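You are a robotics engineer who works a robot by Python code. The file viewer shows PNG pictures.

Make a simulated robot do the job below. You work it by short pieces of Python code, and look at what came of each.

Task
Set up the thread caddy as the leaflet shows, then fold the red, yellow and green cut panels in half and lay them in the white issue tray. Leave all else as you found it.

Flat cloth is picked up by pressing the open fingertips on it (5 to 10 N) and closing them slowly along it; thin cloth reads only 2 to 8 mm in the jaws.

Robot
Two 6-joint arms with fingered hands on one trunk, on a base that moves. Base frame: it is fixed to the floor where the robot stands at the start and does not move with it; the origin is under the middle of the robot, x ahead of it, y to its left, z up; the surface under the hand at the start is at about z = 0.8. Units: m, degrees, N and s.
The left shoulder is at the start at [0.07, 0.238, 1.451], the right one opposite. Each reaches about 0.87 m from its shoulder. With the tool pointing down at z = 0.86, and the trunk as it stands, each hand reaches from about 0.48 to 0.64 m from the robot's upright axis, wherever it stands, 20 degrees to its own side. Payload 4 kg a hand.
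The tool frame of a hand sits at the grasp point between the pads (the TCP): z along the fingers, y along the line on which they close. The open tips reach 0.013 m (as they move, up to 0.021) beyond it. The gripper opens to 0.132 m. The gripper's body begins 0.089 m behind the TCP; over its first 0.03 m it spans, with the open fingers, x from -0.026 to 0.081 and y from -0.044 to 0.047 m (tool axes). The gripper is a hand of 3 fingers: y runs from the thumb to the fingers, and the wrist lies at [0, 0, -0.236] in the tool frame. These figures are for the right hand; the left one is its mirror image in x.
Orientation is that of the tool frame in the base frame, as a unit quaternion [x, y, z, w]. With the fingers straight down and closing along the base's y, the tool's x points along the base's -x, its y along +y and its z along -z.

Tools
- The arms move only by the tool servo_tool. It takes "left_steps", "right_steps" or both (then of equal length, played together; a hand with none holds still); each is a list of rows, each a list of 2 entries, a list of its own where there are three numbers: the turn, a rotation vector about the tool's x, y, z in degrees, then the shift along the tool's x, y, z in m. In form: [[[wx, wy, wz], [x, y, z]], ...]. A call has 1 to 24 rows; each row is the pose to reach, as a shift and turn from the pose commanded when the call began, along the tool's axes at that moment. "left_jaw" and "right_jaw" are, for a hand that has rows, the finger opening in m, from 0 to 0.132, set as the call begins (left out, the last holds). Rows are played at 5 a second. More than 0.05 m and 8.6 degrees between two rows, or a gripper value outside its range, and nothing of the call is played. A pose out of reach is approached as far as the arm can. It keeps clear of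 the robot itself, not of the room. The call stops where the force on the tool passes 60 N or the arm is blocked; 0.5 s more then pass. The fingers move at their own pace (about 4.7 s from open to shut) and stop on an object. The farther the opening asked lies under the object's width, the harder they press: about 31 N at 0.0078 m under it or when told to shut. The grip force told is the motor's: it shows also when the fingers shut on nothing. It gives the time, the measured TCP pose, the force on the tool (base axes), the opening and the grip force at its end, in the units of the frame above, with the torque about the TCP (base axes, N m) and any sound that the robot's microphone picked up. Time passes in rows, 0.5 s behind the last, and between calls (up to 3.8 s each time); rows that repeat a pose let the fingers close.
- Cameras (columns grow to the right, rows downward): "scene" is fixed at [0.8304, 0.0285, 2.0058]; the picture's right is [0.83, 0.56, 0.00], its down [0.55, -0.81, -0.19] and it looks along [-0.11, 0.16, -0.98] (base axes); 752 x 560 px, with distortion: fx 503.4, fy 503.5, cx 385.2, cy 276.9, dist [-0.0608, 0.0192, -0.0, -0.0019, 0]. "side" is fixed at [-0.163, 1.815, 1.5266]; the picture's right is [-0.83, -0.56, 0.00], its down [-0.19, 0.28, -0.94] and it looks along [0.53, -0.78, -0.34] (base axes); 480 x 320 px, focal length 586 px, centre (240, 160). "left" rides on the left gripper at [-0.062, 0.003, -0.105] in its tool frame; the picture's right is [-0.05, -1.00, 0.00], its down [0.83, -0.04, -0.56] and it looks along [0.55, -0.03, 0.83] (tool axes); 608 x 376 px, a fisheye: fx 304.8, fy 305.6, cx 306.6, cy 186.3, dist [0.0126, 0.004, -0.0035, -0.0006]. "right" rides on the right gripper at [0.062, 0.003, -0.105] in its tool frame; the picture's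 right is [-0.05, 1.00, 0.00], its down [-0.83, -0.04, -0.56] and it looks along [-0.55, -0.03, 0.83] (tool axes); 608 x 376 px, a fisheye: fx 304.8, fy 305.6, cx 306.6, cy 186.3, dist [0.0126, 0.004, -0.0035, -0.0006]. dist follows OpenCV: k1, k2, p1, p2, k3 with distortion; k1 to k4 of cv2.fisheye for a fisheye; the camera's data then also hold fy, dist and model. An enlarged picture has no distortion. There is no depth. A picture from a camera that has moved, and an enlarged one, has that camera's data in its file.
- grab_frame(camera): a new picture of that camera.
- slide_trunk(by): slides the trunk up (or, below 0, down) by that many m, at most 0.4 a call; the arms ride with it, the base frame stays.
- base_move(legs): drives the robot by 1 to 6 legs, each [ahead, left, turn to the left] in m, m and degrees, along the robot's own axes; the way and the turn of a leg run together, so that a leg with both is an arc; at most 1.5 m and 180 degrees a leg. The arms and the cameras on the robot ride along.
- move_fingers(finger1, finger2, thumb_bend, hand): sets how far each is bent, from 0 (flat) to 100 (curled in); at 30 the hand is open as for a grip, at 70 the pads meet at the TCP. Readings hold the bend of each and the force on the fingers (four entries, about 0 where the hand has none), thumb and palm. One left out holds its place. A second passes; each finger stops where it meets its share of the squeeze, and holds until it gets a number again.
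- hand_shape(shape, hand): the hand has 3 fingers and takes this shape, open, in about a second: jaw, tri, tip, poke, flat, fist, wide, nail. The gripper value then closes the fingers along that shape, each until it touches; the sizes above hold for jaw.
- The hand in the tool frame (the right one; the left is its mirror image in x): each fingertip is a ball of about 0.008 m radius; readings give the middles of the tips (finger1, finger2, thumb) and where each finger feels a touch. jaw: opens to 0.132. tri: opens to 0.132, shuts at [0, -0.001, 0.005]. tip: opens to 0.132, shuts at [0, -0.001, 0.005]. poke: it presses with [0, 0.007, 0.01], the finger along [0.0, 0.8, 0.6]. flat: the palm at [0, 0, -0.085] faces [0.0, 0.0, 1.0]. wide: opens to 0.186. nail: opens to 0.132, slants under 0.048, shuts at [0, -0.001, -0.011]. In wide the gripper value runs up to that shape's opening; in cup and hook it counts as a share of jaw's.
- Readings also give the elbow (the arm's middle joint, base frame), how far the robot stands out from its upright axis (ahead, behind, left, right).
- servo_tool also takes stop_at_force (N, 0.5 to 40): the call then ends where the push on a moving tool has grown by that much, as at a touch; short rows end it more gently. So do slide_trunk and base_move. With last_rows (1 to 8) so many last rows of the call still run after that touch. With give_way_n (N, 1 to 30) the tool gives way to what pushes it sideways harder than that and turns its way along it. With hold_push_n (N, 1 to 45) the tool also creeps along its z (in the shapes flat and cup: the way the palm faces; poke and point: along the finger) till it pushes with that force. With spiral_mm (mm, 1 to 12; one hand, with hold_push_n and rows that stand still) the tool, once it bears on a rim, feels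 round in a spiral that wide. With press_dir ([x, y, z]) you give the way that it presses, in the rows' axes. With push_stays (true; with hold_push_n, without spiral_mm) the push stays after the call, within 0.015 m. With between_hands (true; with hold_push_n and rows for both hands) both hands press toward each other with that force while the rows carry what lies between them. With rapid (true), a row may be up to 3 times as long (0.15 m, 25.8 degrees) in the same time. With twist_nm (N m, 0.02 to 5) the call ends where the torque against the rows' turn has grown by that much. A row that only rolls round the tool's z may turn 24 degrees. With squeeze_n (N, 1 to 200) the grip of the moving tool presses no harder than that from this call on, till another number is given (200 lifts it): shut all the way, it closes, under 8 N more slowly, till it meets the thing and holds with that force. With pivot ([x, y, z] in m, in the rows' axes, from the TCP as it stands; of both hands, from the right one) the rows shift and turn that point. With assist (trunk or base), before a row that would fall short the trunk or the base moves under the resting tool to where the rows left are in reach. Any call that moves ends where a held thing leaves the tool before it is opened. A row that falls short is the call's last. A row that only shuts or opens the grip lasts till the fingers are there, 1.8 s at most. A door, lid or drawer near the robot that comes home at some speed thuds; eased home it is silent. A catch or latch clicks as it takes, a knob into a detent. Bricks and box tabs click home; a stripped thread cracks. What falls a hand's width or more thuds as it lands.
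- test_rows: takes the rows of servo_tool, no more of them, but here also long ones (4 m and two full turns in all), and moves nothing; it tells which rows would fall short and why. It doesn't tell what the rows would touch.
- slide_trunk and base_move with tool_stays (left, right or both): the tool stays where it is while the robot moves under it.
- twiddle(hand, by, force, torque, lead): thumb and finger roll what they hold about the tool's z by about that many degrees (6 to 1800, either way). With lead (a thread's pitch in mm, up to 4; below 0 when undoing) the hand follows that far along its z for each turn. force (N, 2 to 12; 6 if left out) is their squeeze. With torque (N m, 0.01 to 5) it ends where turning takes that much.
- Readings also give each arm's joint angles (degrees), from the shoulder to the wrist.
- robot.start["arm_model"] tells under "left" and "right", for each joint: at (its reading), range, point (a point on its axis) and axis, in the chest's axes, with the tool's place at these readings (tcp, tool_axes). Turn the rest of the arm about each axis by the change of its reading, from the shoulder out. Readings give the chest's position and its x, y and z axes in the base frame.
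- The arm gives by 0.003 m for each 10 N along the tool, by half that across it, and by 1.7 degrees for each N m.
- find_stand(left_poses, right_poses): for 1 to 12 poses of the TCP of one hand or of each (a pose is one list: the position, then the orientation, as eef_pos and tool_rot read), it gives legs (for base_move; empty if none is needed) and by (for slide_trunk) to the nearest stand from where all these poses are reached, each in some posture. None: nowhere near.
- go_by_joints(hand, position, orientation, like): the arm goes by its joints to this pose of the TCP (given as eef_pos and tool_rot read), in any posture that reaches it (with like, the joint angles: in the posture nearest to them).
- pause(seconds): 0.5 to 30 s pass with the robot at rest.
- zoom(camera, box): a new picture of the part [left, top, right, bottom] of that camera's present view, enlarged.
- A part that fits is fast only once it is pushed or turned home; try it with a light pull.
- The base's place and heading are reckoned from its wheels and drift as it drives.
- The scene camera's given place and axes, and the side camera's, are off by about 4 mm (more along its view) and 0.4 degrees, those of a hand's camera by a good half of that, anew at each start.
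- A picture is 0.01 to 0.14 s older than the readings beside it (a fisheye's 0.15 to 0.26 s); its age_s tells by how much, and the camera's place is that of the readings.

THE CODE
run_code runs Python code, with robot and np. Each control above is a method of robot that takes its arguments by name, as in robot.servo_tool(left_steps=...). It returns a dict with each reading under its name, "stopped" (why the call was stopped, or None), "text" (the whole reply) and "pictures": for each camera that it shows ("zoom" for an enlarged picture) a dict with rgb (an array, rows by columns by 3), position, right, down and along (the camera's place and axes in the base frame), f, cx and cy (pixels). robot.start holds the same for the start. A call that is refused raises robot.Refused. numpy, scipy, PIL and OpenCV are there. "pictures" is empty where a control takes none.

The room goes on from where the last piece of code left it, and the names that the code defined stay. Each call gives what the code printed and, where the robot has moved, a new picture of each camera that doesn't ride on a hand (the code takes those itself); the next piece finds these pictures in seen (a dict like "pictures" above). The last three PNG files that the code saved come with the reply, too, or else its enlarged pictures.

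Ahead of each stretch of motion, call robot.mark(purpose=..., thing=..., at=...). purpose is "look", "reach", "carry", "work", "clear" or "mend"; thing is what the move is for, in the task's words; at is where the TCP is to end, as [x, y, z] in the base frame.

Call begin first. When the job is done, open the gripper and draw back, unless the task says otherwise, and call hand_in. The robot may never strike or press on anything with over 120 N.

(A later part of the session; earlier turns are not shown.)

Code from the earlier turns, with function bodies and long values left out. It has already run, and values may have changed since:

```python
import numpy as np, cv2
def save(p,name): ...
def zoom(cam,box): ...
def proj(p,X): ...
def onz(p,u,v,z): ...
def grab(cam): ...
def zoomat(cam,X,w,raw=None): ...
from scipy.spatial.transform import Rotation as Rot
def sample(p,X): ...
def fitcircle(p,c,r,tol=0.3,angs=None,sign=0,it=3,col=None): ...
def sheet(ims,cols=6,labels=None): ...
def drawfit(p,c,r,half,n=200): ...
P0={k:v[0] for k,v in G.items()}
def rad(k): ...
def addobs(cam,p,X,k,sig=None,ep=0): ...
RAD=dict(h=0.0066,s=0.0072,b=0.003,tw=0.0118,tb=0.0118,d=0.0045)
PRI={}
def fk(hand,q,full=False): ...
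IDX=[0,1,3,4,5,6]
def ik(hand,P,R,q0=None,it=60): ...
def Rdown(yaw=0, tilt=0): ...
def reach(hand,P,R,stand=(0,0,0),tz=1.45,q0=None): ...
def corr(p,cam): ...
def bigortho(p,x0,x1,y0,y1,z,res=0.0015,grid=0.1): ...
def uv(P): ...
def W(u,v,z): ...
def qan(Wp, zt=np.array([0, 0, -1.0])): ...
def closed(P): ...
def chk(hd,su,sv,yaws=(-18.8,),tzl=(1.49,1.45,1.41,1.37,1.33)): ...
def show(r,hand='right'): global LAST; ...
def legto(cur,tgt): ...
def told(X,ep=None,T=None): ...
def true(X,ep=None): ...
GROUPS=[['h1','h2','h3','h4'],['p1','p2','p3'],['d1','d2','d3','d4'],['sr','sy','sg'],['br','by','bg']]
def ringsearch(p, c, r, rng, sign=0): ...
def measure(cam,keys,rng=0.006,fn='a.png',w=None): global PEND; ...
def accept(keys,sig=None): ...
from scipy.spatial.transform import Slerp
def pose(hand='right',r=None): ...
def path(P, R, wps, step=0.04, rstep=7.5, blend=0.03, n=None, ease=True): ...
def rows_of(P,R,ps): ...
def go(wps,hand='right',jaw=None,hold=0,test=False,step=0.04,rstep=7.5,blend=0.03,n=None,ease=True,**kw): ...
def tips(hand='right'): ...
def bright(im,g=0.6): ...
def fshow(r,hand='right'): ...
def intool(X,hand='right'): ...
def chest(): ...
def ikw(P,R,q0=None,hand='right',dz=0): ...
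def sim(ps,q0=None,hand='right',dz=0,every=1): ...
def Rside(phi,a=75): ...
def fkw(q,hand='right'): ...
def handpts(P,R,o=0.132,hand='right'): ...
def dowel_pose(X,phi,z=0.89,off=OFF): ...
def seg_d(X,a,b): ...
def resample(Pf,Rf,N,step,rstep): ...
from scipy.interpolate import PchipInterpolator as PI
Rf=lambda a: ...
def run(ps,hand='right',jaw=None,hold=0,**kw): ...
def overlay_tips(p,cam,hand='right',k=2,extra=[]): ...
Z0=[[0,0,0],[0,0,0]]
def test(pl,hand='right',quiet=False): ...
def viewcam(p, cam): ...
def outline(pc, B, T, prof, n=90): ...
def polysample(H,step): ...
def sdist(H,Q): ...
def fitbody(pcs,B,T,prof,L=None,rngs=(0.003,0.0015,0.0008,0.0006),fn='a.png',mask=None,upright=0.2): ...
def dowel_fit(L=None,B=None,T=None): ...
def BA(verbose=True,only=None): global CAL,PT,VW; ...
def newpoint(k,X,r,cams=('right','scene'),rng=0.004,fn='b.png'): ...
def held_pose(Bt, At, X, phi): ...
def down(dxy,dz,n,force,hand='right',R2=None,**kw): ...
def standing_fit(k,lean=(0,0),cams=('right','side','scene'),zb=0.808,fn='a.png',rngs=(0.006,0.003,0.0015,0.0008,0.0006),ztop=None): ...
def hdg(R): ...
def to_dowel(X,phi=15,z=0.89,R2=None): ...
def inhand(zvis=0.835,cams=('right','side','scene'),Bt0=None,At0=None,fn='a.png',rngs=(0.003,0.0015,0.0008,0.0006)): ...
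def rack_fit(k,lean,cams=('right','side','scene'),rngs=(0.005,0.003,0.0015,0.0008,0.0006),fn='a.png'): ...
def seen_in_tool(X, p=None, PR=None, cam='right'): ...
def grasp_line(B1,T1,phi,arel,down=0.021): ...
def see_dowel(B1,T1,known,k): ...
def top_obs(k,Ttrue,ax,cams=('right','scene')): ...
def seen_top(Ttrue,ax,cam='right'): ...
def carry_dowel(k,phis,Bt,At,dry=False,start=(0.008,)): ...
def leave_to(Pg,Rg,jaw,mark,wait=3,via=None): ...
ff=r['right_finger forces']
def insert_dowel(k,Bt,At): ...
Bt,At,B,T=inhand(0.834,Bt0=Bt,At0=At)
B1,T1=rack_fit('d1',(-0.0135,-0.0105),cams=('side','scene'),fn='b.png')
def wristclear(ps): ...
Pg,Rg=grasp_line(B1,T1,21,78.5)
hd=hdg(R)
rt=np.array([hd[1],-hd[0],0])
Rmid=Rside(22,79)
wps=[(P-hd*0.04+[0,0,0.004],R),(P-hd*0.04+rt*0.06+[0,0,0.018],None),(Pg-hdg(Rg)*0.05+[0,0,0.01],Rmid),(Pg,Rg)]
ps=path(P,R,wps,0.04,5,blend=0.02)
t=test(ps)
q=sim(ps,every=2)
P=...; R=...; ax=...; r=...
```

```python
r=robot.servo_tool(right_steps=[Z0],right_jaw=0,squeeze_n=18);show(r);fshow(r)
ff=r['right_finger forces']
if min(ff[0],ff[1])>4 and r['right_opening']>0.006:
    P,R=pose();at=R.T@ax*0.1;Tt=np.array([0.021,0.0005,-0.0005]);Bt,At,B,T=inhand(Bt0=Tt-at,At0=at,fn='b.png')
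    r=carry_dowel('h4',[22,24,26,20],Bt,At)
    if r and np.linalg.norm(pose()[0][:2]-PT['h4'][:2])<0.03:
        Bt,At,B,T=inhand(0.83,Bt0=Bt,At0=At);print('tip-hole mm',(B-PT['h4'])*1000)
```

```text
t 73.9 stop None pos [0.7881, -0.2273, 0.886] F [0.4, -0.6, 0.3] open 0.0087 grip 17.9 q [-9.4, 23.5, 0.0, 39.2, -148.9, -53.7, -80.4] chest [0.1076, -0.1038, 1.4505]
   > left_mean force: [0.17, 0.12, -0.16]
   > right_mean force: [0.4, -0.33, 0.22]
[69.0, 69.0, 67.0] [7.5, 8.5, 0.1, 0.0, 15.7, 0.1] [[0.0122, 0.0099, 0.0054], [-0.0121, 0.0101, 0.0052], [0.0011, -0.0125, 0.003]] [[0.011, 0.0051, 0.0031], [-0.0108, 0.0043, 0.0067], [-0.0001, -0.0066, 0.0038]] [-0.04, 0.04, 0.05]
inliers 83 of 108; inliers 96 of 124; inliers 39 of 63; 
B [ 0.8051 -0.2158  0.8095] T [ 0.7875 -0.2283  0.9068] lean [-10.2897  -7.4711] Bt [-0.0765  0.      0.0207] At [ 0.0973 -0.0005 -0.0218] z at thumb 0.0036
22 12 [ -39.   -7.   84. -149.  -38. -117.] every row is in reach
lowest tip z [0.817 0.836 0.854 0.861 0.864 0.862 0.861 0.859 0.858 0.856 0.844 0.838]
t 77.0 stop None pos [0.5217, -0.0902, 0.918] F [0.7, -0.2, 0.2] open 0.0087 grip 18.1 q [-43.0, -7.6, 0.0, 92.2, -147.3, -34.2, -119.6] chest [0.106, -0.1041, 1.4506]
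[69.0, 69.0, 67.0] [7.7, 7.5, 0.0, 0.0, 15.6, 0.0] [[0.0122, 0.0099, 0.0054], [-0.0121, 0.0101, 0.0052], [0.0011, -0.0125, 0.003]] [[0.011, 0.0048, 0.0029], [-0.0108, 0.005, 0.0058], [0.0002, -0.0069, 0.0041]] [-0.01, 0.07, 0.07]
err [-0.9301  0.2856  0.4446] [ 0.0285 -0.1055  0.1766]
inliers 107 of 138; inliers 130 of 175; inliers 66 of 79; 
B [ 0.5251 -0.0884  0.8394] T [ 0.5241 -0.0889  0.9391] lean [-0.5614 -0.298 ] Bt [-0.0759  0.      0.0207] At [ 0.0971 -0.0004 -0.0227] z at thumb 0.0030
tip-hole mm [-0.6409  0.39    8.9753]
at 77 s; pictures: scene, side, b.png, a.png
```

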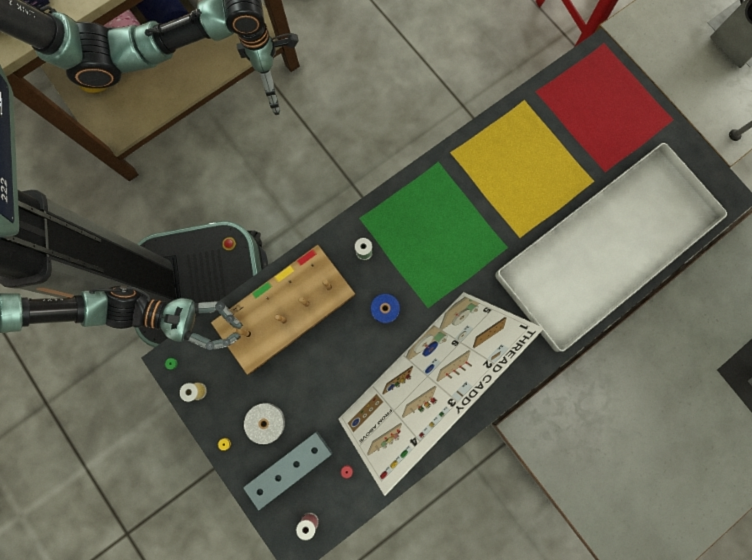

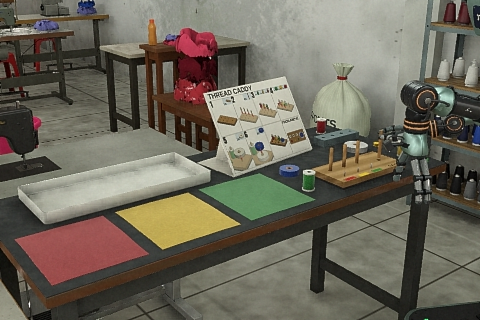

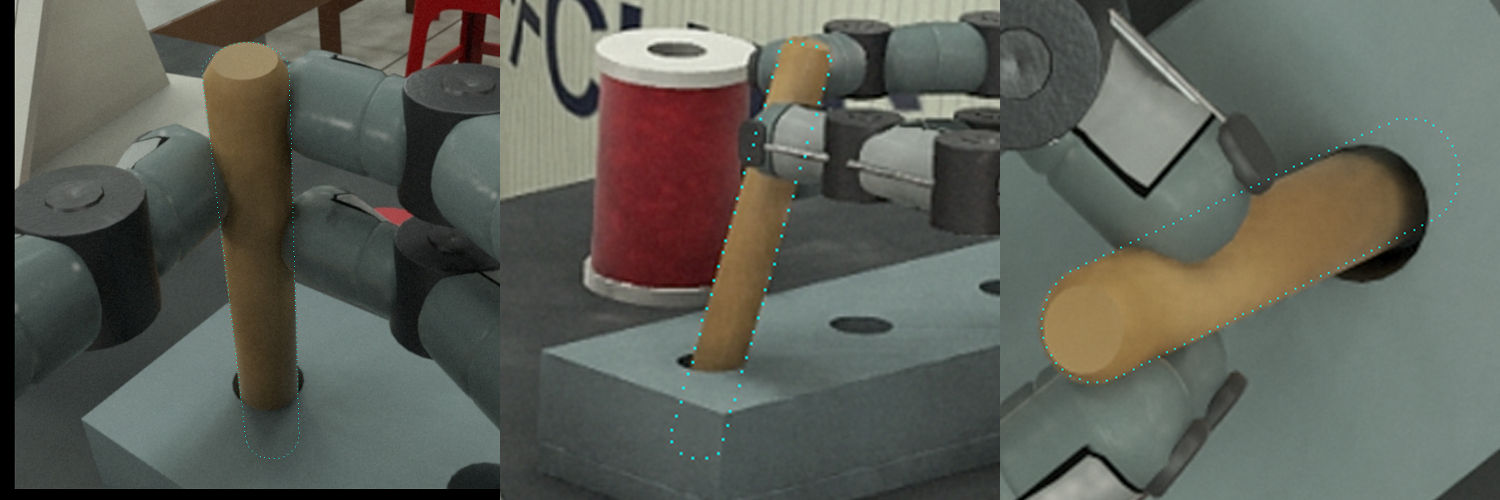

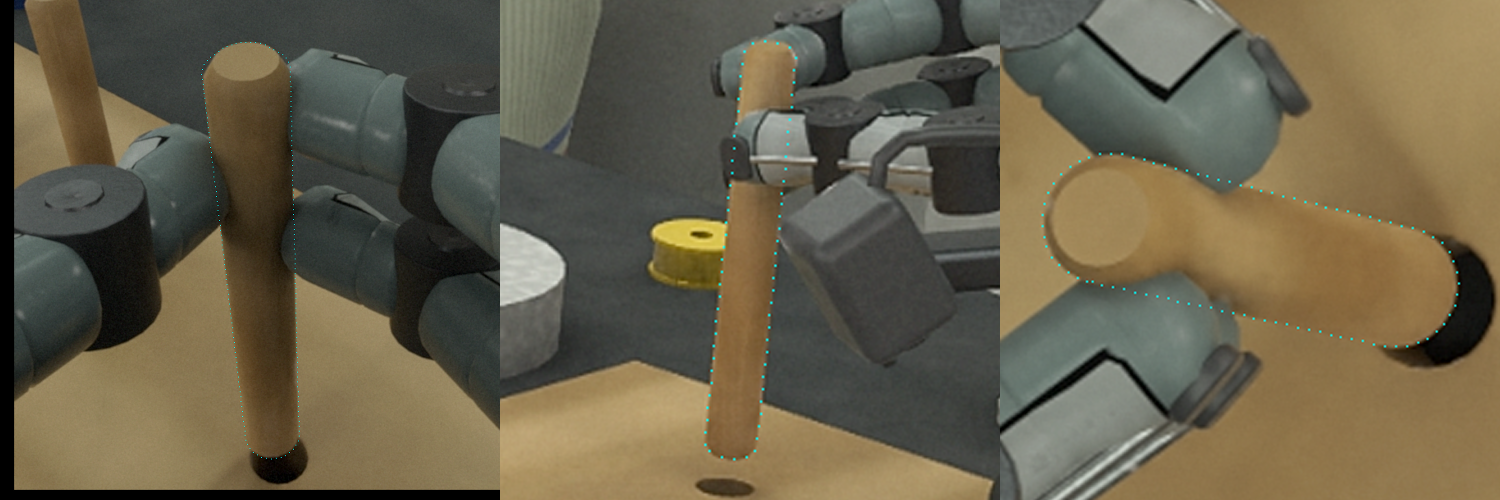

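```python
r=insert_dowel('h4',Bt,At)
Bt,At,B,T=inhand(0.834,Bt0=Bt,At0=At);print('tip-hole mm',(B-PT['h4'])*1000)
P,R=pose()
def trans(Pend,Rend,qend0,n=9,P0_=None,R0_=None):
    qa,_,_=ikw(P0_,R0_);qb,_,_=ikw(Pend,Rend,qend0)
    return [fkw(qa+(qb-qa)*t) for t in np.linspace(0,1,n)],qb
for yaw in(71,34,0,-19,-60):
    q,e,m=ikw(told(PT['sy'])+[0,0,-0.012],Rdown(yaw),[-50,55,0,120,35,-60,-60]);print(yaw,np.round(q[IDX]),e)
pre,qb=trans(np.array([0.62,-0.2,0.97]),Rdown(20),[-10,30,0,100,30,-90,-60],6,P-hdg(R)*0.04+[0,0,0.08],R)
print(test(pre))
for k,zs in dict(sy=(0.9,0.85),h2=(0.965,0.88),h1=(0.965,0.88),h3=(0.965,0.88),sg=(0.965,0.85),sr=(0.92,0.85),p1=(0.93,0.842),p2=(0.93,0.842),p3=(0.93,0.842),br=(0.88,0.812),by=(0.88,0.812),bg=(0.88,0.812),tw=(0.9,0.815),tb=(0.93,0.815),h4=(0.93,0.845)).items():
    s=k
    for dz in(0.04,0,-0.04,-0.08,-0.12):
        X=told(PT[k]);pl=[(np.r_[X[:2],z-dz],Rdown(20)) for z in zs]
        t=test(pre+pl);qs=[ikw(*p_,q0=[0,20,0,80,20,-85,-60])[0] for p_ in pl]
        s+=' | %.2f %s e%.0f r%.0f w%.0f'%(dz,'ok' if 'every row' in t else 'NO:'+t.split('(')[1].split(':')[1][:14],qs[1][3],qs[1][1],qs[0][5])
    print(s)
```

```text
every row is in reach
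t 79.3 stop stopped in row 8 (right hand): the force on the tool changed by as much as was asked; the commanded pose now lies on the row's line, as far along as the tool got pos [0.5238, -0.09, 0.8893] F [0.6, -0.4, 0.7] open 0.0087 grip 18.1 q [-39.2, -6.5, 0.0, 84.8, -148.0, -37.0, -117.4] chest [0.1062, -0.1034, 1.4505]
[69.0, 69.0, 67.0] [7.7, 8.5, 0.0, 0.1, 16.4, 0.0] [[0.0122, 0.0099, 0.0054], [-0.0121, 0.0101, 0.0052], [0.0011, -0.0125, 0.003]] [[0.011, 0.0046, 0.0026], [-0.011, 0.0056, 0.0065], [-0.0002, -0.0068, 0.0039]] [0.01, 0.04, 0.08]
inliers 89 of 110; inliers 92 of 121; inliers 28 of 51; 
B [ 0.5253 -0.0884  0.8107] T [ 0.5264 -0.0885  0.9104] lean [ 0.618  -0.0546] Bt [-0.0761 -0.0008  0.0198] At [ 0.0973  0.0004 -0.0217] z at thumb 0.0028
tip-hole mm [ -0.3744   0.4    -19.7539]
71 [ -47.   40.  111.   31.  -61. -101.] 8.88192242032642e-07
34 [-47.  40. 111.  31. -61. -64.] 3.202108610026212e-06
0 [-47.  40. 111.  31. -61. -30.] 2.9605180304082943e-06
-19 [-47.  40. 111.  31. -61. -11.] 4.6336740199601805e-06
-60 [-47.  40. 111.  31. -61.  30.] 2.9758837374378454e-07
right hand would fall short: row 1, 6 (row 1: the arm would meet the robot's body; short by 0.015 m and 0.0 degrees; another posture of the arm reaches the last pose; with assist the robot looks for a place from which the rows are in reach)
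sy | 0.04 NO: the arm would e103 r33 w-61 | 0.00 NO: the arm would e111 r41 w-58 | -0.04 NO: the arm would e119 r52 w-43 | -0.08 NO: the arm would e127 r78 w-40 | -0.12 NO: the arm would e133 r99 w-46
h2 | 0.04 NO: the arm would e75 r-0 w-100 | 0.00 NO: the arm would e84 r-0 w-107 | -0.04 NO: the arm would e91 r-0 w-114 | -0.08 NO: the arm would e97 r-0 w-121 | -0.12 NO: the arm would e102 r-0 w-128
h1 | 0.04 NO: the arm would e58 r-3 w-96 | 0.00 NO: the arm would e68 r-4 w-103 | -0.04 NO: the arm would e76 r-4 w-110 | -0.08 NO: the arm would e83 r-4 w-116 | -0.12 NO: the arm would e88 r-5 w-123
h3 | 0.04 NO: the arm would e87 r4 w-101 | 0.00 NO: the arm would e95 r5 w-108 | -0.04 NO: the arm would e103 r6 w-115 | -0.08 NO: the arm would e109 r7 w-123 | -0.12 NO: the arm would e114 r7 w-130
sg | 0.04 NO: the arm would e19 r-8 w-79 | 0.00 NO: the arm would e21 r-9 w-89 | -0.04 NO: the arm would e5 r-9 w-96 | -0.08 NO: the arm would e35 r-10 w-103 | -0.12 NO: the arm would e47 r-11 w-109
sr | 0.04 NO: the arm would e19 r41 w-69 | 0.00 NO: the arm would e21 r44 w-65 | -0.04 NO: the arm would e25 r47 w-76 | -0.08 NO: the arm would e6 r49 w-82 | -0.12 NO: the arm would e32 r54 w-86
p1 | 0.04 NO: the arm would e54 r-9 w-90 | 0.00 NO: the arm would e65 r-10 w-97 | -0.04 NO: the arm would e75 r-12 w-104 | -0.08 NO: the arm would e82 r-13 w-111 | -0.12 NO: the arm would e89 r-14 w-117
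p2 | 0.04 NO: the arm would e71 r-7 w-93 | 0.00 NO: the arm would e81 r-8 w-100 | -0.04 NO: the arm would e89 r-9 w-107 | -0.08 NO: the arm would e96 r-11 w-114 | -0.12 NO: the arm would e103 r-12 w-121
p3 | 0.04 NO: the arm would e84 r-4 w-95 | 0.00 NO: the arm would e93 r-5 w-102 | -0.04 NO: the arm would e101 r-6 w-109 | -0.08 NO: the arm would e108 r-7 w-116 | -0.12 NO: the arm would e114 r-8 w-124
br | 0.04 NO: the arm would e19 r30 w-65 | 0.00 NO: the arm would e19 r32 w-68 | -0.04 NO: the arm would e19 r34 w-69 | -0.08 NO: the arm would e19 r37 w-80 | -0.12 NO: the arm would e17 r39 w-87
by | 0.04 NO: the arm would e73 r40 w-52 | 0.00 NO: the arm would e84 r47 w-46 | -0.04 NO: the arm would e93 r57 w-39 | -0.08 NO: the arm would e100 r74 w-42 | -0.12 NO: the arm would e107 r81 w-51
bg | 0.04 NO: the arm would e101 r15 w-63 | 0.00 NO: the arm would e110 r19 w-66 | -0.04 NO: the arm would e119 r24 w-68 | -0.08 NO: the arm would e127 r30 w-66 | -0.12 NO: the arm would e135 r41 w-59
tw | 0.04 NO: the arm would e67 r32 w-70 | 0.00 NO: the arm would e77 r37 w-71 | -0.04 NO: the arm would e86 r43 w-69 | -0.08 NO: the arm would e94 r51 w-55 | -0.12 NO: the arm would e101 r61 w-63
tb | 0.04 NO: the arm would e19 r3 w-69 | 0.00 NO: the arm would e19 r3 w-70 | -0.04 NO: the arm would e19 r4 w-86 | -0.08 NO: the arm would e19 r4 w-94 | -0.12 NO: the arm would e21 r4 w-101
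h4 | 0.04 NO: the arm would e94 r8 w-92 | 0.00 NO: the arm would e102 r9 w-99 | -0.04 NO: the arm would e110 r11 w-106 | -0.08 NO: the arm would e117 r13 w-113 | -0.12 NO: the arm would e124 r15 w-120
at 79 s; pictures: scene, side, a.png
```

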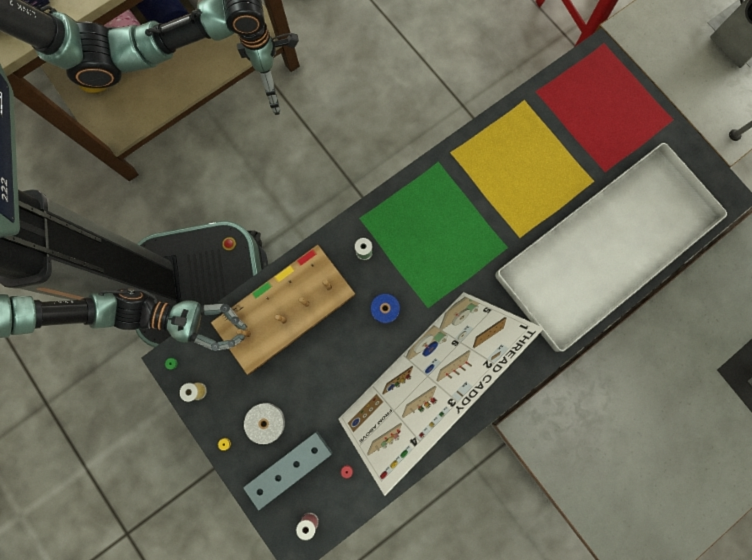

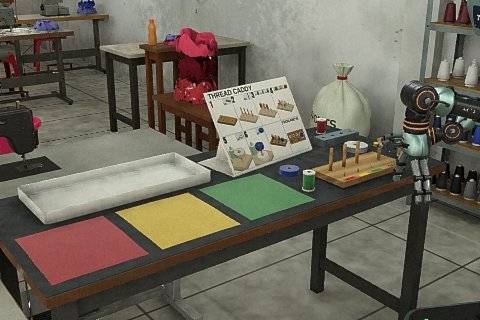

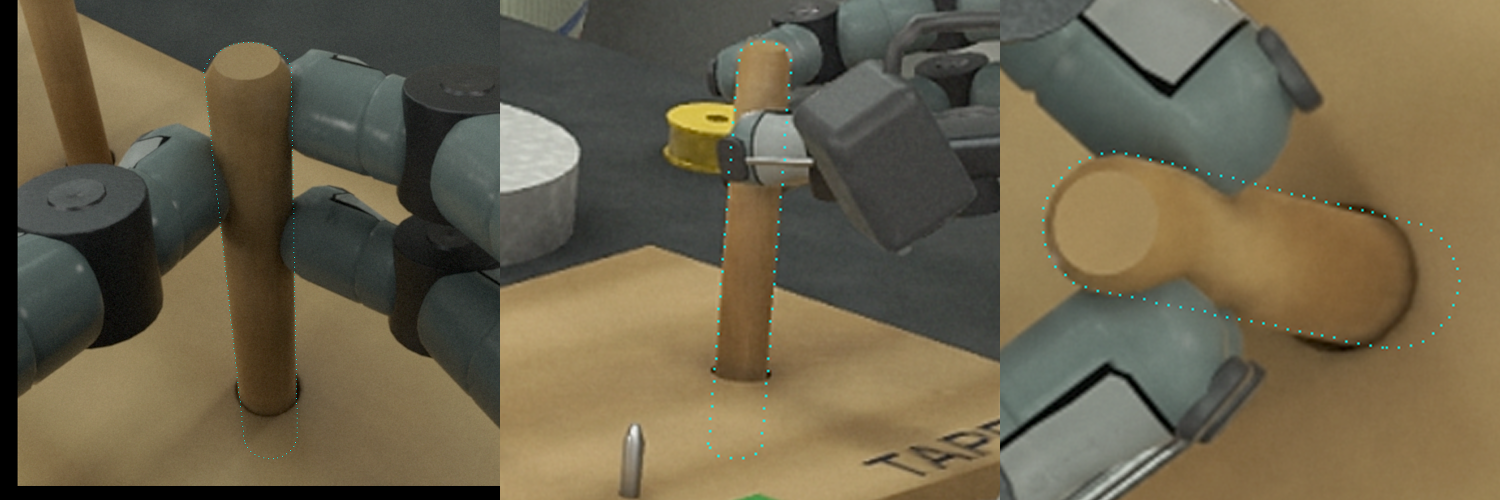

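```python
DT={k:told(PT[k])+[0,0,0.08] for k in('h1','h2','h3','h4')}
def clear(ps,o,skip=0):
    out=[]
    for i,(p_,r_) in enumerate(ps):
        H=handpts(p_,r_,o if np.isscalar(o) else o[min(i,len(o)-1)]);d=min(seg_d(H,t,t-[0,0,.08]).min()-0.006 for t in DT.values());out.append((round(float(d),3),round(float(H[:,2].min()),3)))
    return out[skip:]
P,R=pose();hd=hdg(R);S=told(PT['sy']);Pe=np.r_[S[:2],0.895];Re=Rdown(60)
P1=P-hd*0.03+[0,0,0.002];P2=P1+[0.005,-0.06,0.03]
Pf=PI([0,0.1,0.25,0.5,0.8,1],[P,P1,P2,[0.53,-0.235,0.955],[0.505,-0.262,0.935],Pe])
qa,_,_=ikw(P2,R);qb,_,_=ikw(Pe,Re,[-47,40,0,111,31,-61,-90]);print(qa,qb)
ts=np.linspace(0,1,11);Rl=[R]+[fkw(qa+(qb-qa)*t)[1] for t in ts[1:-1]]+[Re];sl=Slerp(ts,Rot.from_matrix(Rl))
Rf=lambda a: sl(np.clip((a-0.17)/0.75,0,1)).as_matrix()
ps=resample(Pf,Rf,None,0.03,8.3);print(len(ps));sim(ps,every=2);print(clear(ps,np.minimum(0.03+0.0056*np.arange(30),0.065)))
pre=ps[1::2]+[ps[-1]];print(test(pre))
```

```text
[ -51.0664   -1.4157    0.       94.0518 -145.4081  -38.5044 -114.1979] [-53.565   54.3305   0.     120.3754  34.4111 -58.806  -77.1306]
23
0 [ 0.507 -0.093  0.89 ] [ -41.   -8.   85. -150.  -38. -116.] m 14 
2 [ 0.498 -0.136  0.908] [ -47.   -6.   90. -147.  -39. -113.] m 17 
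4 [ 0.502 -0.167  0.924] [ -50.   -7.   95. -136.  -41. -107.] m 16 
6 [ 0.512 -0.194  0.938] [ -53.   -6.  102. -122.  -40. -105.] m 13 
8 [ 0.524 -0.217  0.949] [ -55.   -4.  109. -103.  -39. -106.] m 11 
10 [ 0.53  -0.234  0.955] [ -57.   -1.  116.  -82.  -41. -110.] m 9 
12 [ 0.527 -0.244  0.953] [ -58.    2.  123.  -61.  -46. -112.] m 8 
14 [ 0.519 -0.253  0.949] [ -58.   10.  128.  -41.  -55. -109.] m 8 
16 [ 0.51  -0.259  0.942] [-59.  23. 132. -21. -64. -98.] m 7 
18 [ 0.504 -0.262  0.934] [-59.  43. 132.   2. -67. -80.] m 7 
20 [ 0.501 -0.265  0.921] [-58.  61. 127.  27. -59. -68.] m 8 
22 [ 0.498 -0.266  0.895] [-54.  54. 120.  34. -59. -77.] m 12 
[(0.022, 0.863), (0.021, 0.87), (0.022, 0.881), (0.027, 0.888), (0.031, 0.89), (0.039, 0.892), (0.053, 0.894), (0.071, 0.897), (0.09, 0.899), (0.106, 0.901), (0.119, 0.902), (0.129, 0.902), (0.138, 0.902), (0.145, 0.902), (0.148, 0.902), (0.147, 0.902), (0.147, 0.903), (0.146, 0.903), (0.145, 0.903), (0.143, 0.902), (0.142, 0.901), (0.141, 0.892), (0.142, 0.88)]
every row is in reach
at 79 s; pictures: scene, side
```

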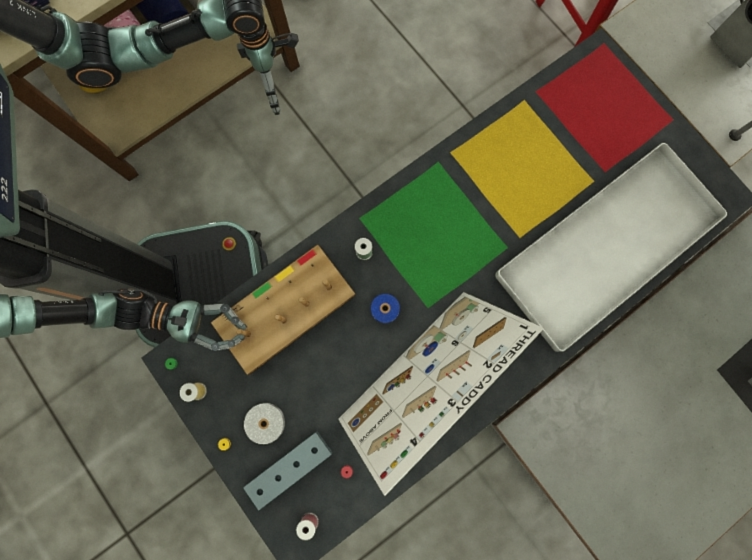

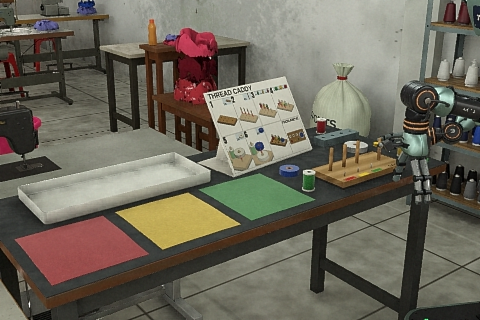

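```python
mid=[(np.array([0.62,-0.15,0.93]),Rdown(45))]
for k,zs in dict(sy=(0.9,0.845),h2=(0.965,0.875),h1=(0.965,0.875),h3=(0.965,0.875),sg=(0.89,0.845),sr=(0.89,0.845),p1=(0.93,0.842),p2=(0.93,0.842),p3=(0.93,0.842),br=(0.86,0.812),by=(0.86,0.812),bg=(0.86,0.812),tw=(0.86,0.815),tb=(0.86,0.815),h4=(0.93,0.845)).items():
    s=k
    for dz in((0.03,0,-0.04) if k not in('sg','sr','br','tb') else(-0.08,-0.11,-0.14,-0.17)):
        X=told(PT[k]);yw=71 if k[0]=='h' else -19 if k[0]=='p' else 20;pl=[(np.r_[X[:2],z-dz],Rdown(yw)) for z in zs]
        t=test(pre+mid+pl);qs=[ikw(*p_,q0=[0,20,0,80,20,-85,-60])[0] for p_ in pl]
        s+=' | %.2f %s e%.0f r%.0f w%.0f j7 %.0f'%(dz,'ok' if 'every row' in t else 'NO:'+t.split('short:')[1][:55],qs[1][3],qs[1][1],qs[0][5],qs[1][6])
    print(s)
```

```text
sy | 0.03 NO: row 14, 15 (row 14: joint 4 at its end (1 is at the sh e104 r34 w-61 j7 -57 | 0.00 NO: row 14, 15 (row 14: joint 1, 4 at its end (1 is at the e110 r39 w-58 j7 -51 | -0.04 NO: row 14, 15 (row 14: joint 1 at its end (1 is at the sh e118 r51 w-43 j7 -41
h2 | 0.03 ok e76 r-0 w-101 j7 -117 | 0.00 ok e83 r-0 w-107 j7 -117 | -0.04 ok e90 r-0 w-114 j7 -117
h1 | 0.03 ok e60 r-3 w-98 j7 -115 | 0.00 ok e67 r-4 w-103 j7 -115 | -0.04 ok e75 r-4 w-110 j7 -116
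h3 | 0.03 ok e88 r5 w-103 j7 -117 | 0.00 ok e94 r5 w-108 j7 -116 | -0.04 ok e102 r6 w-115 j7 -116
sg | -0.08 NO: row 14 (row 14: the arm would meet the robot's body; s e33 r-10 w-90 j7 -57 | -0.11 NO: row 14 (row 14: the arm would meet the robot's body; s e43 r-11 w-95 j7 -58 | -0.14 NO: row 14 (row 14: the arm would meet the robot's body; s e50 r-11 w-100 j7 -59 | -0.17 NO: row 14 (row 14: the arm would meet the robot's body; s e55 r-11 w-105 j7 -59
sr | -0.08 NO: row 14, 15 (row 14: joint 4 at its end (1 is at the sh e3 r48 w-77 j7 -123 | -0.11 NO: row 14, 15 (row 14: joint 4 at its end (1 is at the sh e25 r52 w-82 j7 -114 | -0.14 NO: row 14, 15 (row 14: joint 4 at its end (1 is at the sh e37 r56 w-85 j7 -108 | -0.17 NO: row 14, 15 (row 14: joint 1 at its end (1 is at the sh e44 r59 w-87 j7 -104
p1 | 0.03 NO: row 14, 15 (row 14: the arm would meet the robot's bod e57 r-10 w-92 j7 -21 | 0.00 NO: row 14, 15 (row 14: the arm would meet the robot's bod e65 r-10 w-97 j7 -22 | -0.04 NO: row 14, 15 (row 14: the arm would meet the robot's bod e75 r-12 w-104 j7 -24
p2 | 0.03 NO: row 14, 15 (row 14: the arm would meet the robot's bod e74 r-8 w-95 j7 -25 | 0.00 NO: row 14, 15 (row 14: the arm would meet the robot's bod e81 r-8 w-100 j7 -26 | -0.04 NO: row 14, 15 (row 14: the arm would meet the robot's bod e89 r-9 w-107 j7 -27
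p3 | 0.03 NO: row 14, 15 (row 14: joint 6 at its end (1 is at the sh e86 r-4 w-96 j7 -27 | 0.00 NO: row 14, 15 (row 14: joint 6 at its end (1 is at the sh e93 r-5 w-102 j7 -27 | -0.04 NO: row 14, 15 (row 14: joint 6 at its end (1 is at the sh e101 r-6 w-109 j7 -28
br | -0.08 NO: row 14, 15 (row 14: joint 4 at its end (1 is at the sh e19 r37 w-75 j7 -105 | -0.11 NO: row 14, 15 (row 14: joint 4 at its end (1 is at the sh e8 r38 w-82 j7 -107 | -0.14 NO: row 14, 15 (row 14: joint 4 at its end (1 is at the sh e31 r40 w-87 j7 -101 | -0.17 NO: row 14, 15 (row 14: joint 4 at its end (1 is at the sh e40 r43 w-92 j7 -97
by | 0.03 NO: row 14, 15 (row 14: joint 4 at its end (1 is at the sh e76 r42 w-53 j7 -77 | 0.00 NO: row 14, 15 (row 14: joint 4 at its end (1 is at the sh e84 r47 w-50 j7 -72 | -0.04 NO: row 14, 15 (row 14: joint 4 at its end (1 is at the sh e93 r57 w-36 j7 -63
bg | 0.03 NO: row 14, 15 (row 14: joint 4 at its end (1 is at the sh e103 r16 w-62 j7 -61 | 0.00 NO: row 14, 15 (row 14: joint 4 at its end (1 is at the sh e110 r19 w-65 j7 -58 | -0.04 NO: row 14, 15 (row 14: joint 1, 4 at its end (1 is at the e119 r24 w-67 j7 -53
tw | 0.03 NO: row 14, 15 (row 14: joint 4 at its end (1 is at the sh e70 r33 w-68 j7 -78 | 0.00 NO: row 14, 15 (row 14: joint 4 at its end (1 is at the sh e77 r37 w-70 j7 -74 | -0.04 NO: row 14, 15 (row 14: joint 4 at its end (1 is at the sh e86 r43 w-71 j7 -68
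tb | -0.08 NO: row 14, 15 (row 14: joint 6 at its end (1 is at the sh e19 r4 w-77 j7 -70 | -0.11 NO: row 14, 15 (row 14: joint 6 at its end (1 is at the sh e11 r4 w-86 j7 -70 | -0.14 NO: row 14, 15 (row 14: joint 6 at its end (1 is at the sh e32 r4 w-92 j7 -69 | -0.17 NO: row 14, 15 (row 14: joint 6 at its end (1 is at the sh e41 r4 w-98 j7 -69
h4 | 0.03 ok e96 r8 w-94 j7 -116 | 0.00 ok e102 r9 w-99 j7 -115 | -0.04 ok e110 r11 w-106 j7 -113
at 79 s; pictures: scene, side
```

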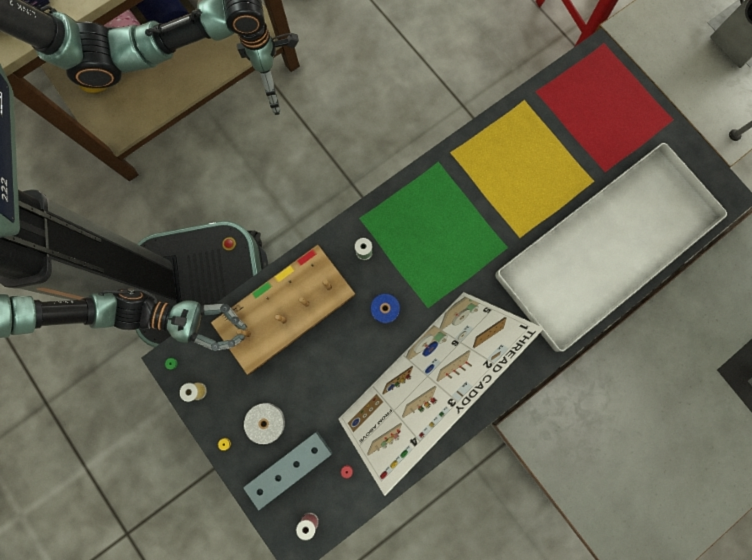

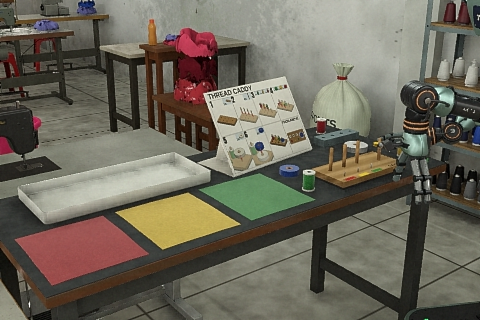

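```python
def rows_of(P,R,ps):
    rows=[];prev=np.zeros(3)
    for p,r in ps:
        w=np.degrees(Rot.from_matrix(R.T@r).as_rotvec());n=np.linalg.norm(w)
        if n>1e-6:
            w2=w*(1-360/n)
            if np.linalg.norm(w2-prev)<np.linalg.norm(w-prev): w=w2
        prev=w;rows.append([list(map(float,w)),list(map(float,R.T@(p-P)))])
    return rows
for k,zs in dict(sy=(0.9,0.845),sg=(0.89,0.845),sr=(0.89,0.845),p1=(0.93,0.842),p2=(0.93,0.842),p3=(0.93,0.842),br=(0.86,0.812),by=(0.86,0.812),bg=(0.86,0.812),tw=(0.86,0.815),tb=(0.86,0.815)).items():
    s=k
    for dz in((0.03,0,-0.04) if k not in('sg','sr','br','tb') else(-0.08,-0.11,-0.14,-0.17)):
        X=told(PT[k]);yw=71 if k[0]=='h' else -19 if k[0]=='p' else 20;pl=[(np.r_[X[:2],z-dz],Rdown(yw)) for z in zs]
        t=test(pre+mid+pl)
        s+=' | %.2f %s'%(dz,'ok' if 'every row' in t else 'NO:'+t.split('short:')[1][:85])
    print(s)
print(np.linalg.norm([r_[0] for r_ in rows_of(P,R,ps)],axis=1))
```

```text
sy | 0.03 ok | 0.00 ok | -0.04 NO: row 14 (row 14: joint 1 at its end (1 is at the shoulder); short by 0.011 m and 2.0 
sg | -0.08 ok | -0.11 ok | -0.14 ok | -0.17 ok
sr | -0.08 NO: row 15 (row 15: the arm is stretched; short by 0.016 m and 0.0 degrees; the last pos | -0.11 ok | -0.14 ok | -0.17 ok
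p1 | 0.03 NO: row 14, 15 (row 14: the arm would meet the robot's body; short by 0.031 m and 7.0 de | 0.00 NO: row 14, 15 (row 14: the arm would meet the robot's body; short by 0.038 m and 10.0 d | -0.04 NO: row 14, 15 (row 14: the arm would meet the robot's body; short by 0.045 m and 12.0 d
p2 | 0.03 ok | 0.00 NO: row 14 (row 14: the arm would meet the robot's body; short by 0.007 m and 2.0 degree | -0.04 NO: row 14, 15 (row 14: the arm would meet the robot's body; short by 0.016 m and 5.0 de
p3 | 0.03 ok | 0.00 ok | -0.04 ok
br | -0.08 NO: row 15 (row 15: the arm is stretched; short by 0.033 m and 0.0 degrees; the last pos | -0.11 NO: row 15 (row 15: the arm is stretched; short by 0.003 m and 0.0 degrees; another post | -0.14 ok | -0.17 ok
by | 0.03 ok | 0.00 ok | -0.04 ok
bg | 0.03 ok | 0.00 ok | -0.04 ok
tw | 0.03 ok | 0.00 ok | -0.04 ok
tb | -0.08 NO: row 15 (row 15: the arm is stretched; short by 0.024 m and 0.0 degrees; the last pos | -0.11 ok | -0.14 ok | -0.17 ok
[  0.       0.       4.8226  12.9221  21.0196  29.1172  37.2095  45.3007  53.3786  61.4524  69.4949  77.5282  85.4947  93.4473 101.2691 109.0799 116.6557
 124.2365 131.441  138.6201 145.3809 150.3954 150.3954]
at 79 s; pictures: scene, side
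```

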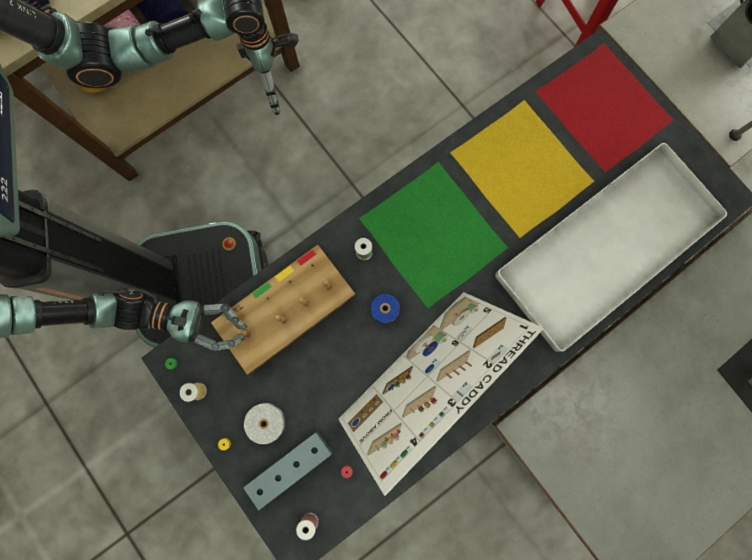

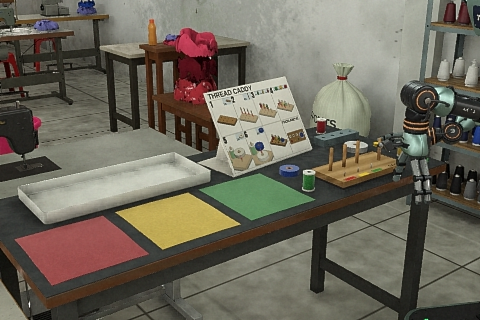

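```python
robot.mark(purpose='clear',thing='dowel',at=list(pose()[0]))
r=robot.servo_tool(right_steps=[Z0],right_jaw=0.028);show(r)
robot.mark(purpose='reach',thing='yellow spool',at=[Pe[0],Pe[1],0.845])
r=run(ps,jaw=0.064);P,R=pose();print('err',(P-Pe)*1000)
raw=measure('right','sy bg by tw',0.005,fn='b.png');save(cv2.resize(bright(raw['rgb'],0.8),None,fx=2,fy=2),'c.png')
standing_fit('h4',cams=('side','scene'))
```

```text
t 80.5 stop None pos [0.5236, -0.0901, 0.8892] F [0.7, -0.3, 0.2] open 0.0285 grip 0.0 q [-39.2, -6.5, 0.0, 84.7, -148.0, -37.0, -117.3] chest [0.1061, -0.1034, 1.4505]
   > left_mean force: [0.14, 0.14, -0.03]
   > right_mean force: [0.62, -0.22, 0.43]
t 85.7 stop None pos [0.4978, -0.2671, 0.8943] F [-0.1, 0.2, -0.1] open 0.0635 grip 0.1 q [-54.4, 55.0, 0.0, 120.5, 34.3, -57.9, -76.6] chest [0.1063, -0.1046, 1.4506]
err [-0.0865 -1.1738 -0.7   ]
sy at [ 0.4974 -0.2677  0.861 ] d mm [-0.5 -1.8] dia 14.45 e 0.02
bg at [ 0.4094 -0.2516  0.8118] d mm [ 1.5 -2. ] dia 5.88 e 0.02
by at [ 0.6203 -0.3279  0.8118] d mm [-1.8 -0.5] dia 5.85 e 0.03
tw at [ 0.6697 -0.2383  0.8208] d mm [-3.1 -1.7] dia 23.18 e 0.51
inliers 128 of 132; inliers 46 of 51; 
h4 foot-hole [-0.4209  0.2186 -0.0009] top [ 0.5256 -0.0833  0.9106] top-hole [-0.5     0.411  80.2102] lean [-0.0565  0.1374]
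at 86 s; pictures: scene, side, b.png, c.png, a.png
```

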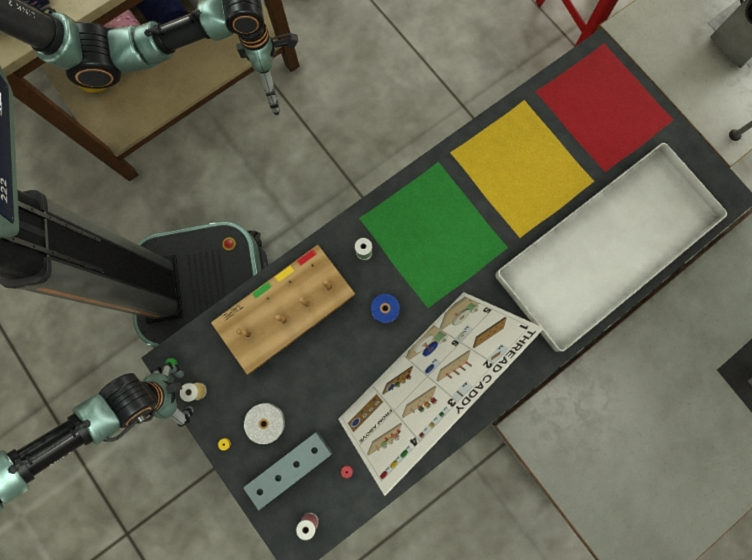

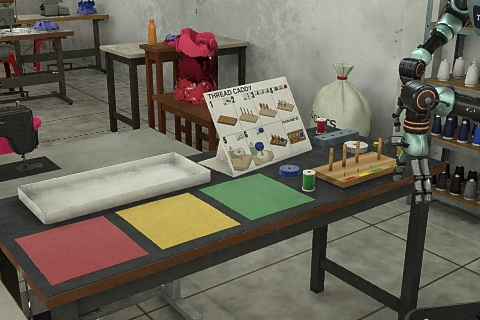

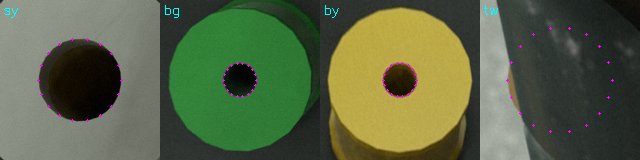

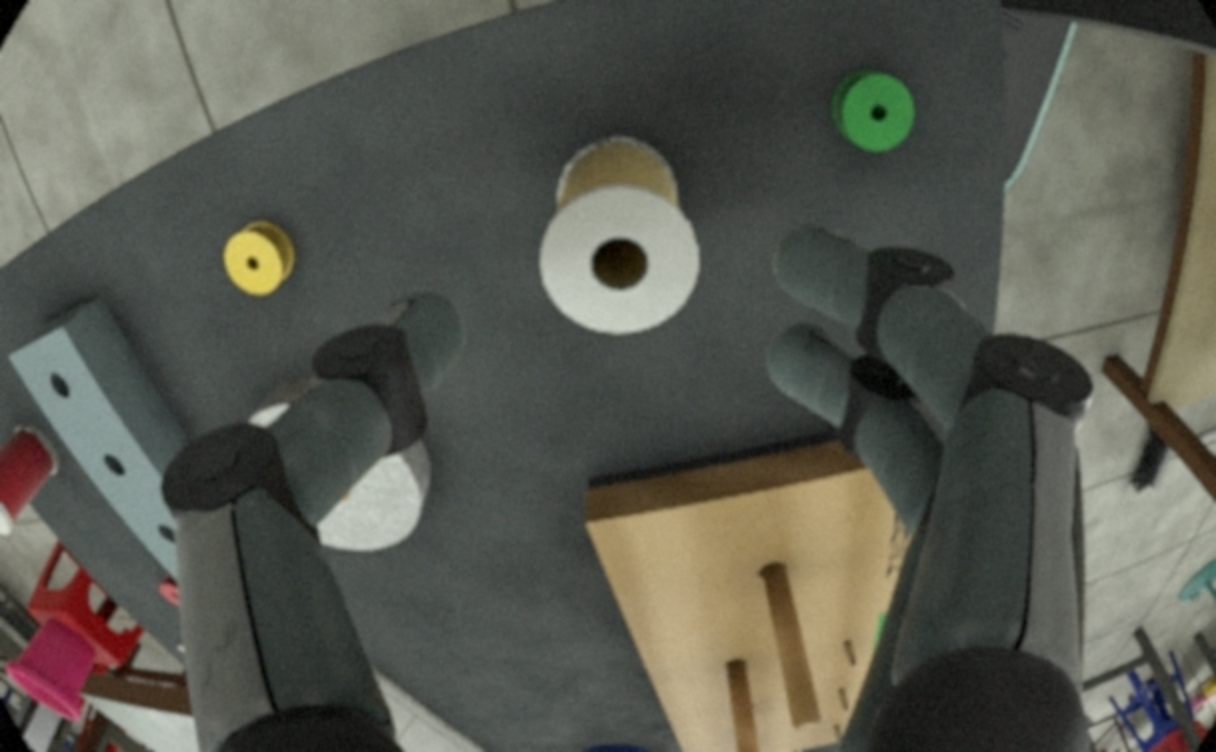

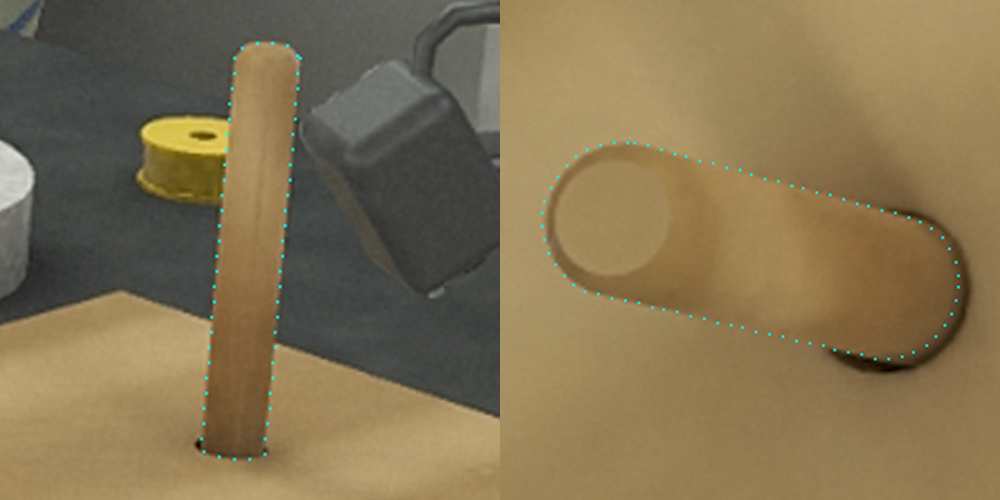

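```python
accept('sy bg by')
for i in '1234':
    k='e'+i;P0[k]=PT[k]=PT['h'+i]+[0,0,0.08];RAD[k]=0.0045;PRI[k]=(2,0.9104,0.002)
GROUPS.append(['e1','e2','e3','e4'])
measure('scene','e1 e2 e3 e4',0.002,fn='b.png',w=60);accept('e1 e2 e3 e4')
PRI={};
# dowel tops lie 80 mm over the board
for i in '1234': PRI['e'+i]=(2,PT['h'+i][2]+0.0801,0.0002)
BA(only=['sy','e1','e2','e3','e4'])
def seenpt(k,cam='right'):
    c,p,X=PEND[k];u,v=proj(p,X);return onz(corr(p,cam),u,v,PT[k][2])
def seen_now(k,rng=0.005):
    # where the hand camera sees point k, in the told frame of this very pose
    raw=grab('right');a=viewcam(raw,'right')
    P,R=pose();return P+R@seen_in_tool(PT[k],raw)
P,R=pose();X=seen_now('sy');print(X)
T=X-R[:,1]*0.0013;T[2]=X[2]-0.018
r=go([(T,Rdown(60))],jaw=0.052,step=0.025);fshow(r)
r=robot.servo_tool(right_steps=[Z0],right_jaw=0,squeeze_n=12);show(r);fshow(r)
save(cv2.resize(bright(zoom('right',[200,70,420,260])['rgb'],0.8),None,fx=1.5,fy=1.5),'a.png')
```

```text
e1 at [0.6189 0.1114 0.9104] d mm [-0.4 -0.2] dia 9.0 e 0.04
e2 at [0.5982 0.0498 0.9104] d mm [-0.1 -0.2] dia 8.98 e 0.03
e3 at [ 0.5773 -0.0108  0.9104] d mm [0.1 0.6] dia 8.99 e 0.03
e4 at [ 0.5255 -0.0833  0.9104] d mm [-0.6  0.4] dia 8.99 e 0.03
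right [ 0.0256 -0.0805 -0.0188] [-0.8193  1.8054  0.8932] sd [0.08 0.07 0.08] [0.4 0.4 1.2]
ep {1: (array([-0.9, -1.4]), -0.47)}
e1 told [0.6206 0.1059 0.9105] [1.2 1.  0.1]
e2 told [0.5995 0.0445 0.9105] [1.2 1.  0.1]
e3 told [ 0.5781 -0.0159  0.9105] [1.2 0.9 0.1]
e4 told [ 0.5257 -0.088   0.9105] [1.3 0.9 0.1]
sy told [ 0.4981 -0.2658  0.8595] [1.1 0.9 1. ]
rms 0.47 []
[ 0.4984 -0.2661  0.8576]
t 86.8 stop None pos [0.4991, -0.2663, 0.8398] F [0.1, 0.0, 0.3] open 0.0513 grip 0.0 q [-45.9, 38.8, 0.0, 109.5, 30.3, -60.2, -92.1] chest [0.1071, -0.1042, 1.4506]
[54.0, 55.0, 54.0] [0.0, 0.0, 0.0, 0.0, 0.0, 0.0] [[0.0126, 0.0338, 0.0061], [-0.0109, 0.0336, 0.0054], [0.0003, -0.0351, 0.0041]] None [-0.01, 0.03, 0.0]
t 88.6 stop None pos [0.4992, -0.2665, 0.8399] F [0.2, 0.1, 0.3] open 0.0304 grip 8.4 q [-45.9, 38.9, 0.0, 109.6, 30.2, -60.2, -92.0] chest [0.1071, -0.1042, 1.4505]
   > left_mean force: [0.19, 0.07, 0.02]
   > right_mean force: [-0.04, 0.16, 0.31]
[62.0, 61.0, 60.0] [2.8, 3.8, 0.1, 0.1, 6.7, 0.0] [[0.0117, 0.0209, 0.0049], [-0.0121, 0.0224, 0.0049], [0.0006, -0.0233, 0.0032]] [[0.0068, 0.0163, 0.0057], [-0.0088, 0.0178, 0.0053], [-0.0006, -0.0172, 0.0032]] [-0.02, 0.03, 0.0]
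at 89 s; pictures: scene, side, b.png, a.png
```

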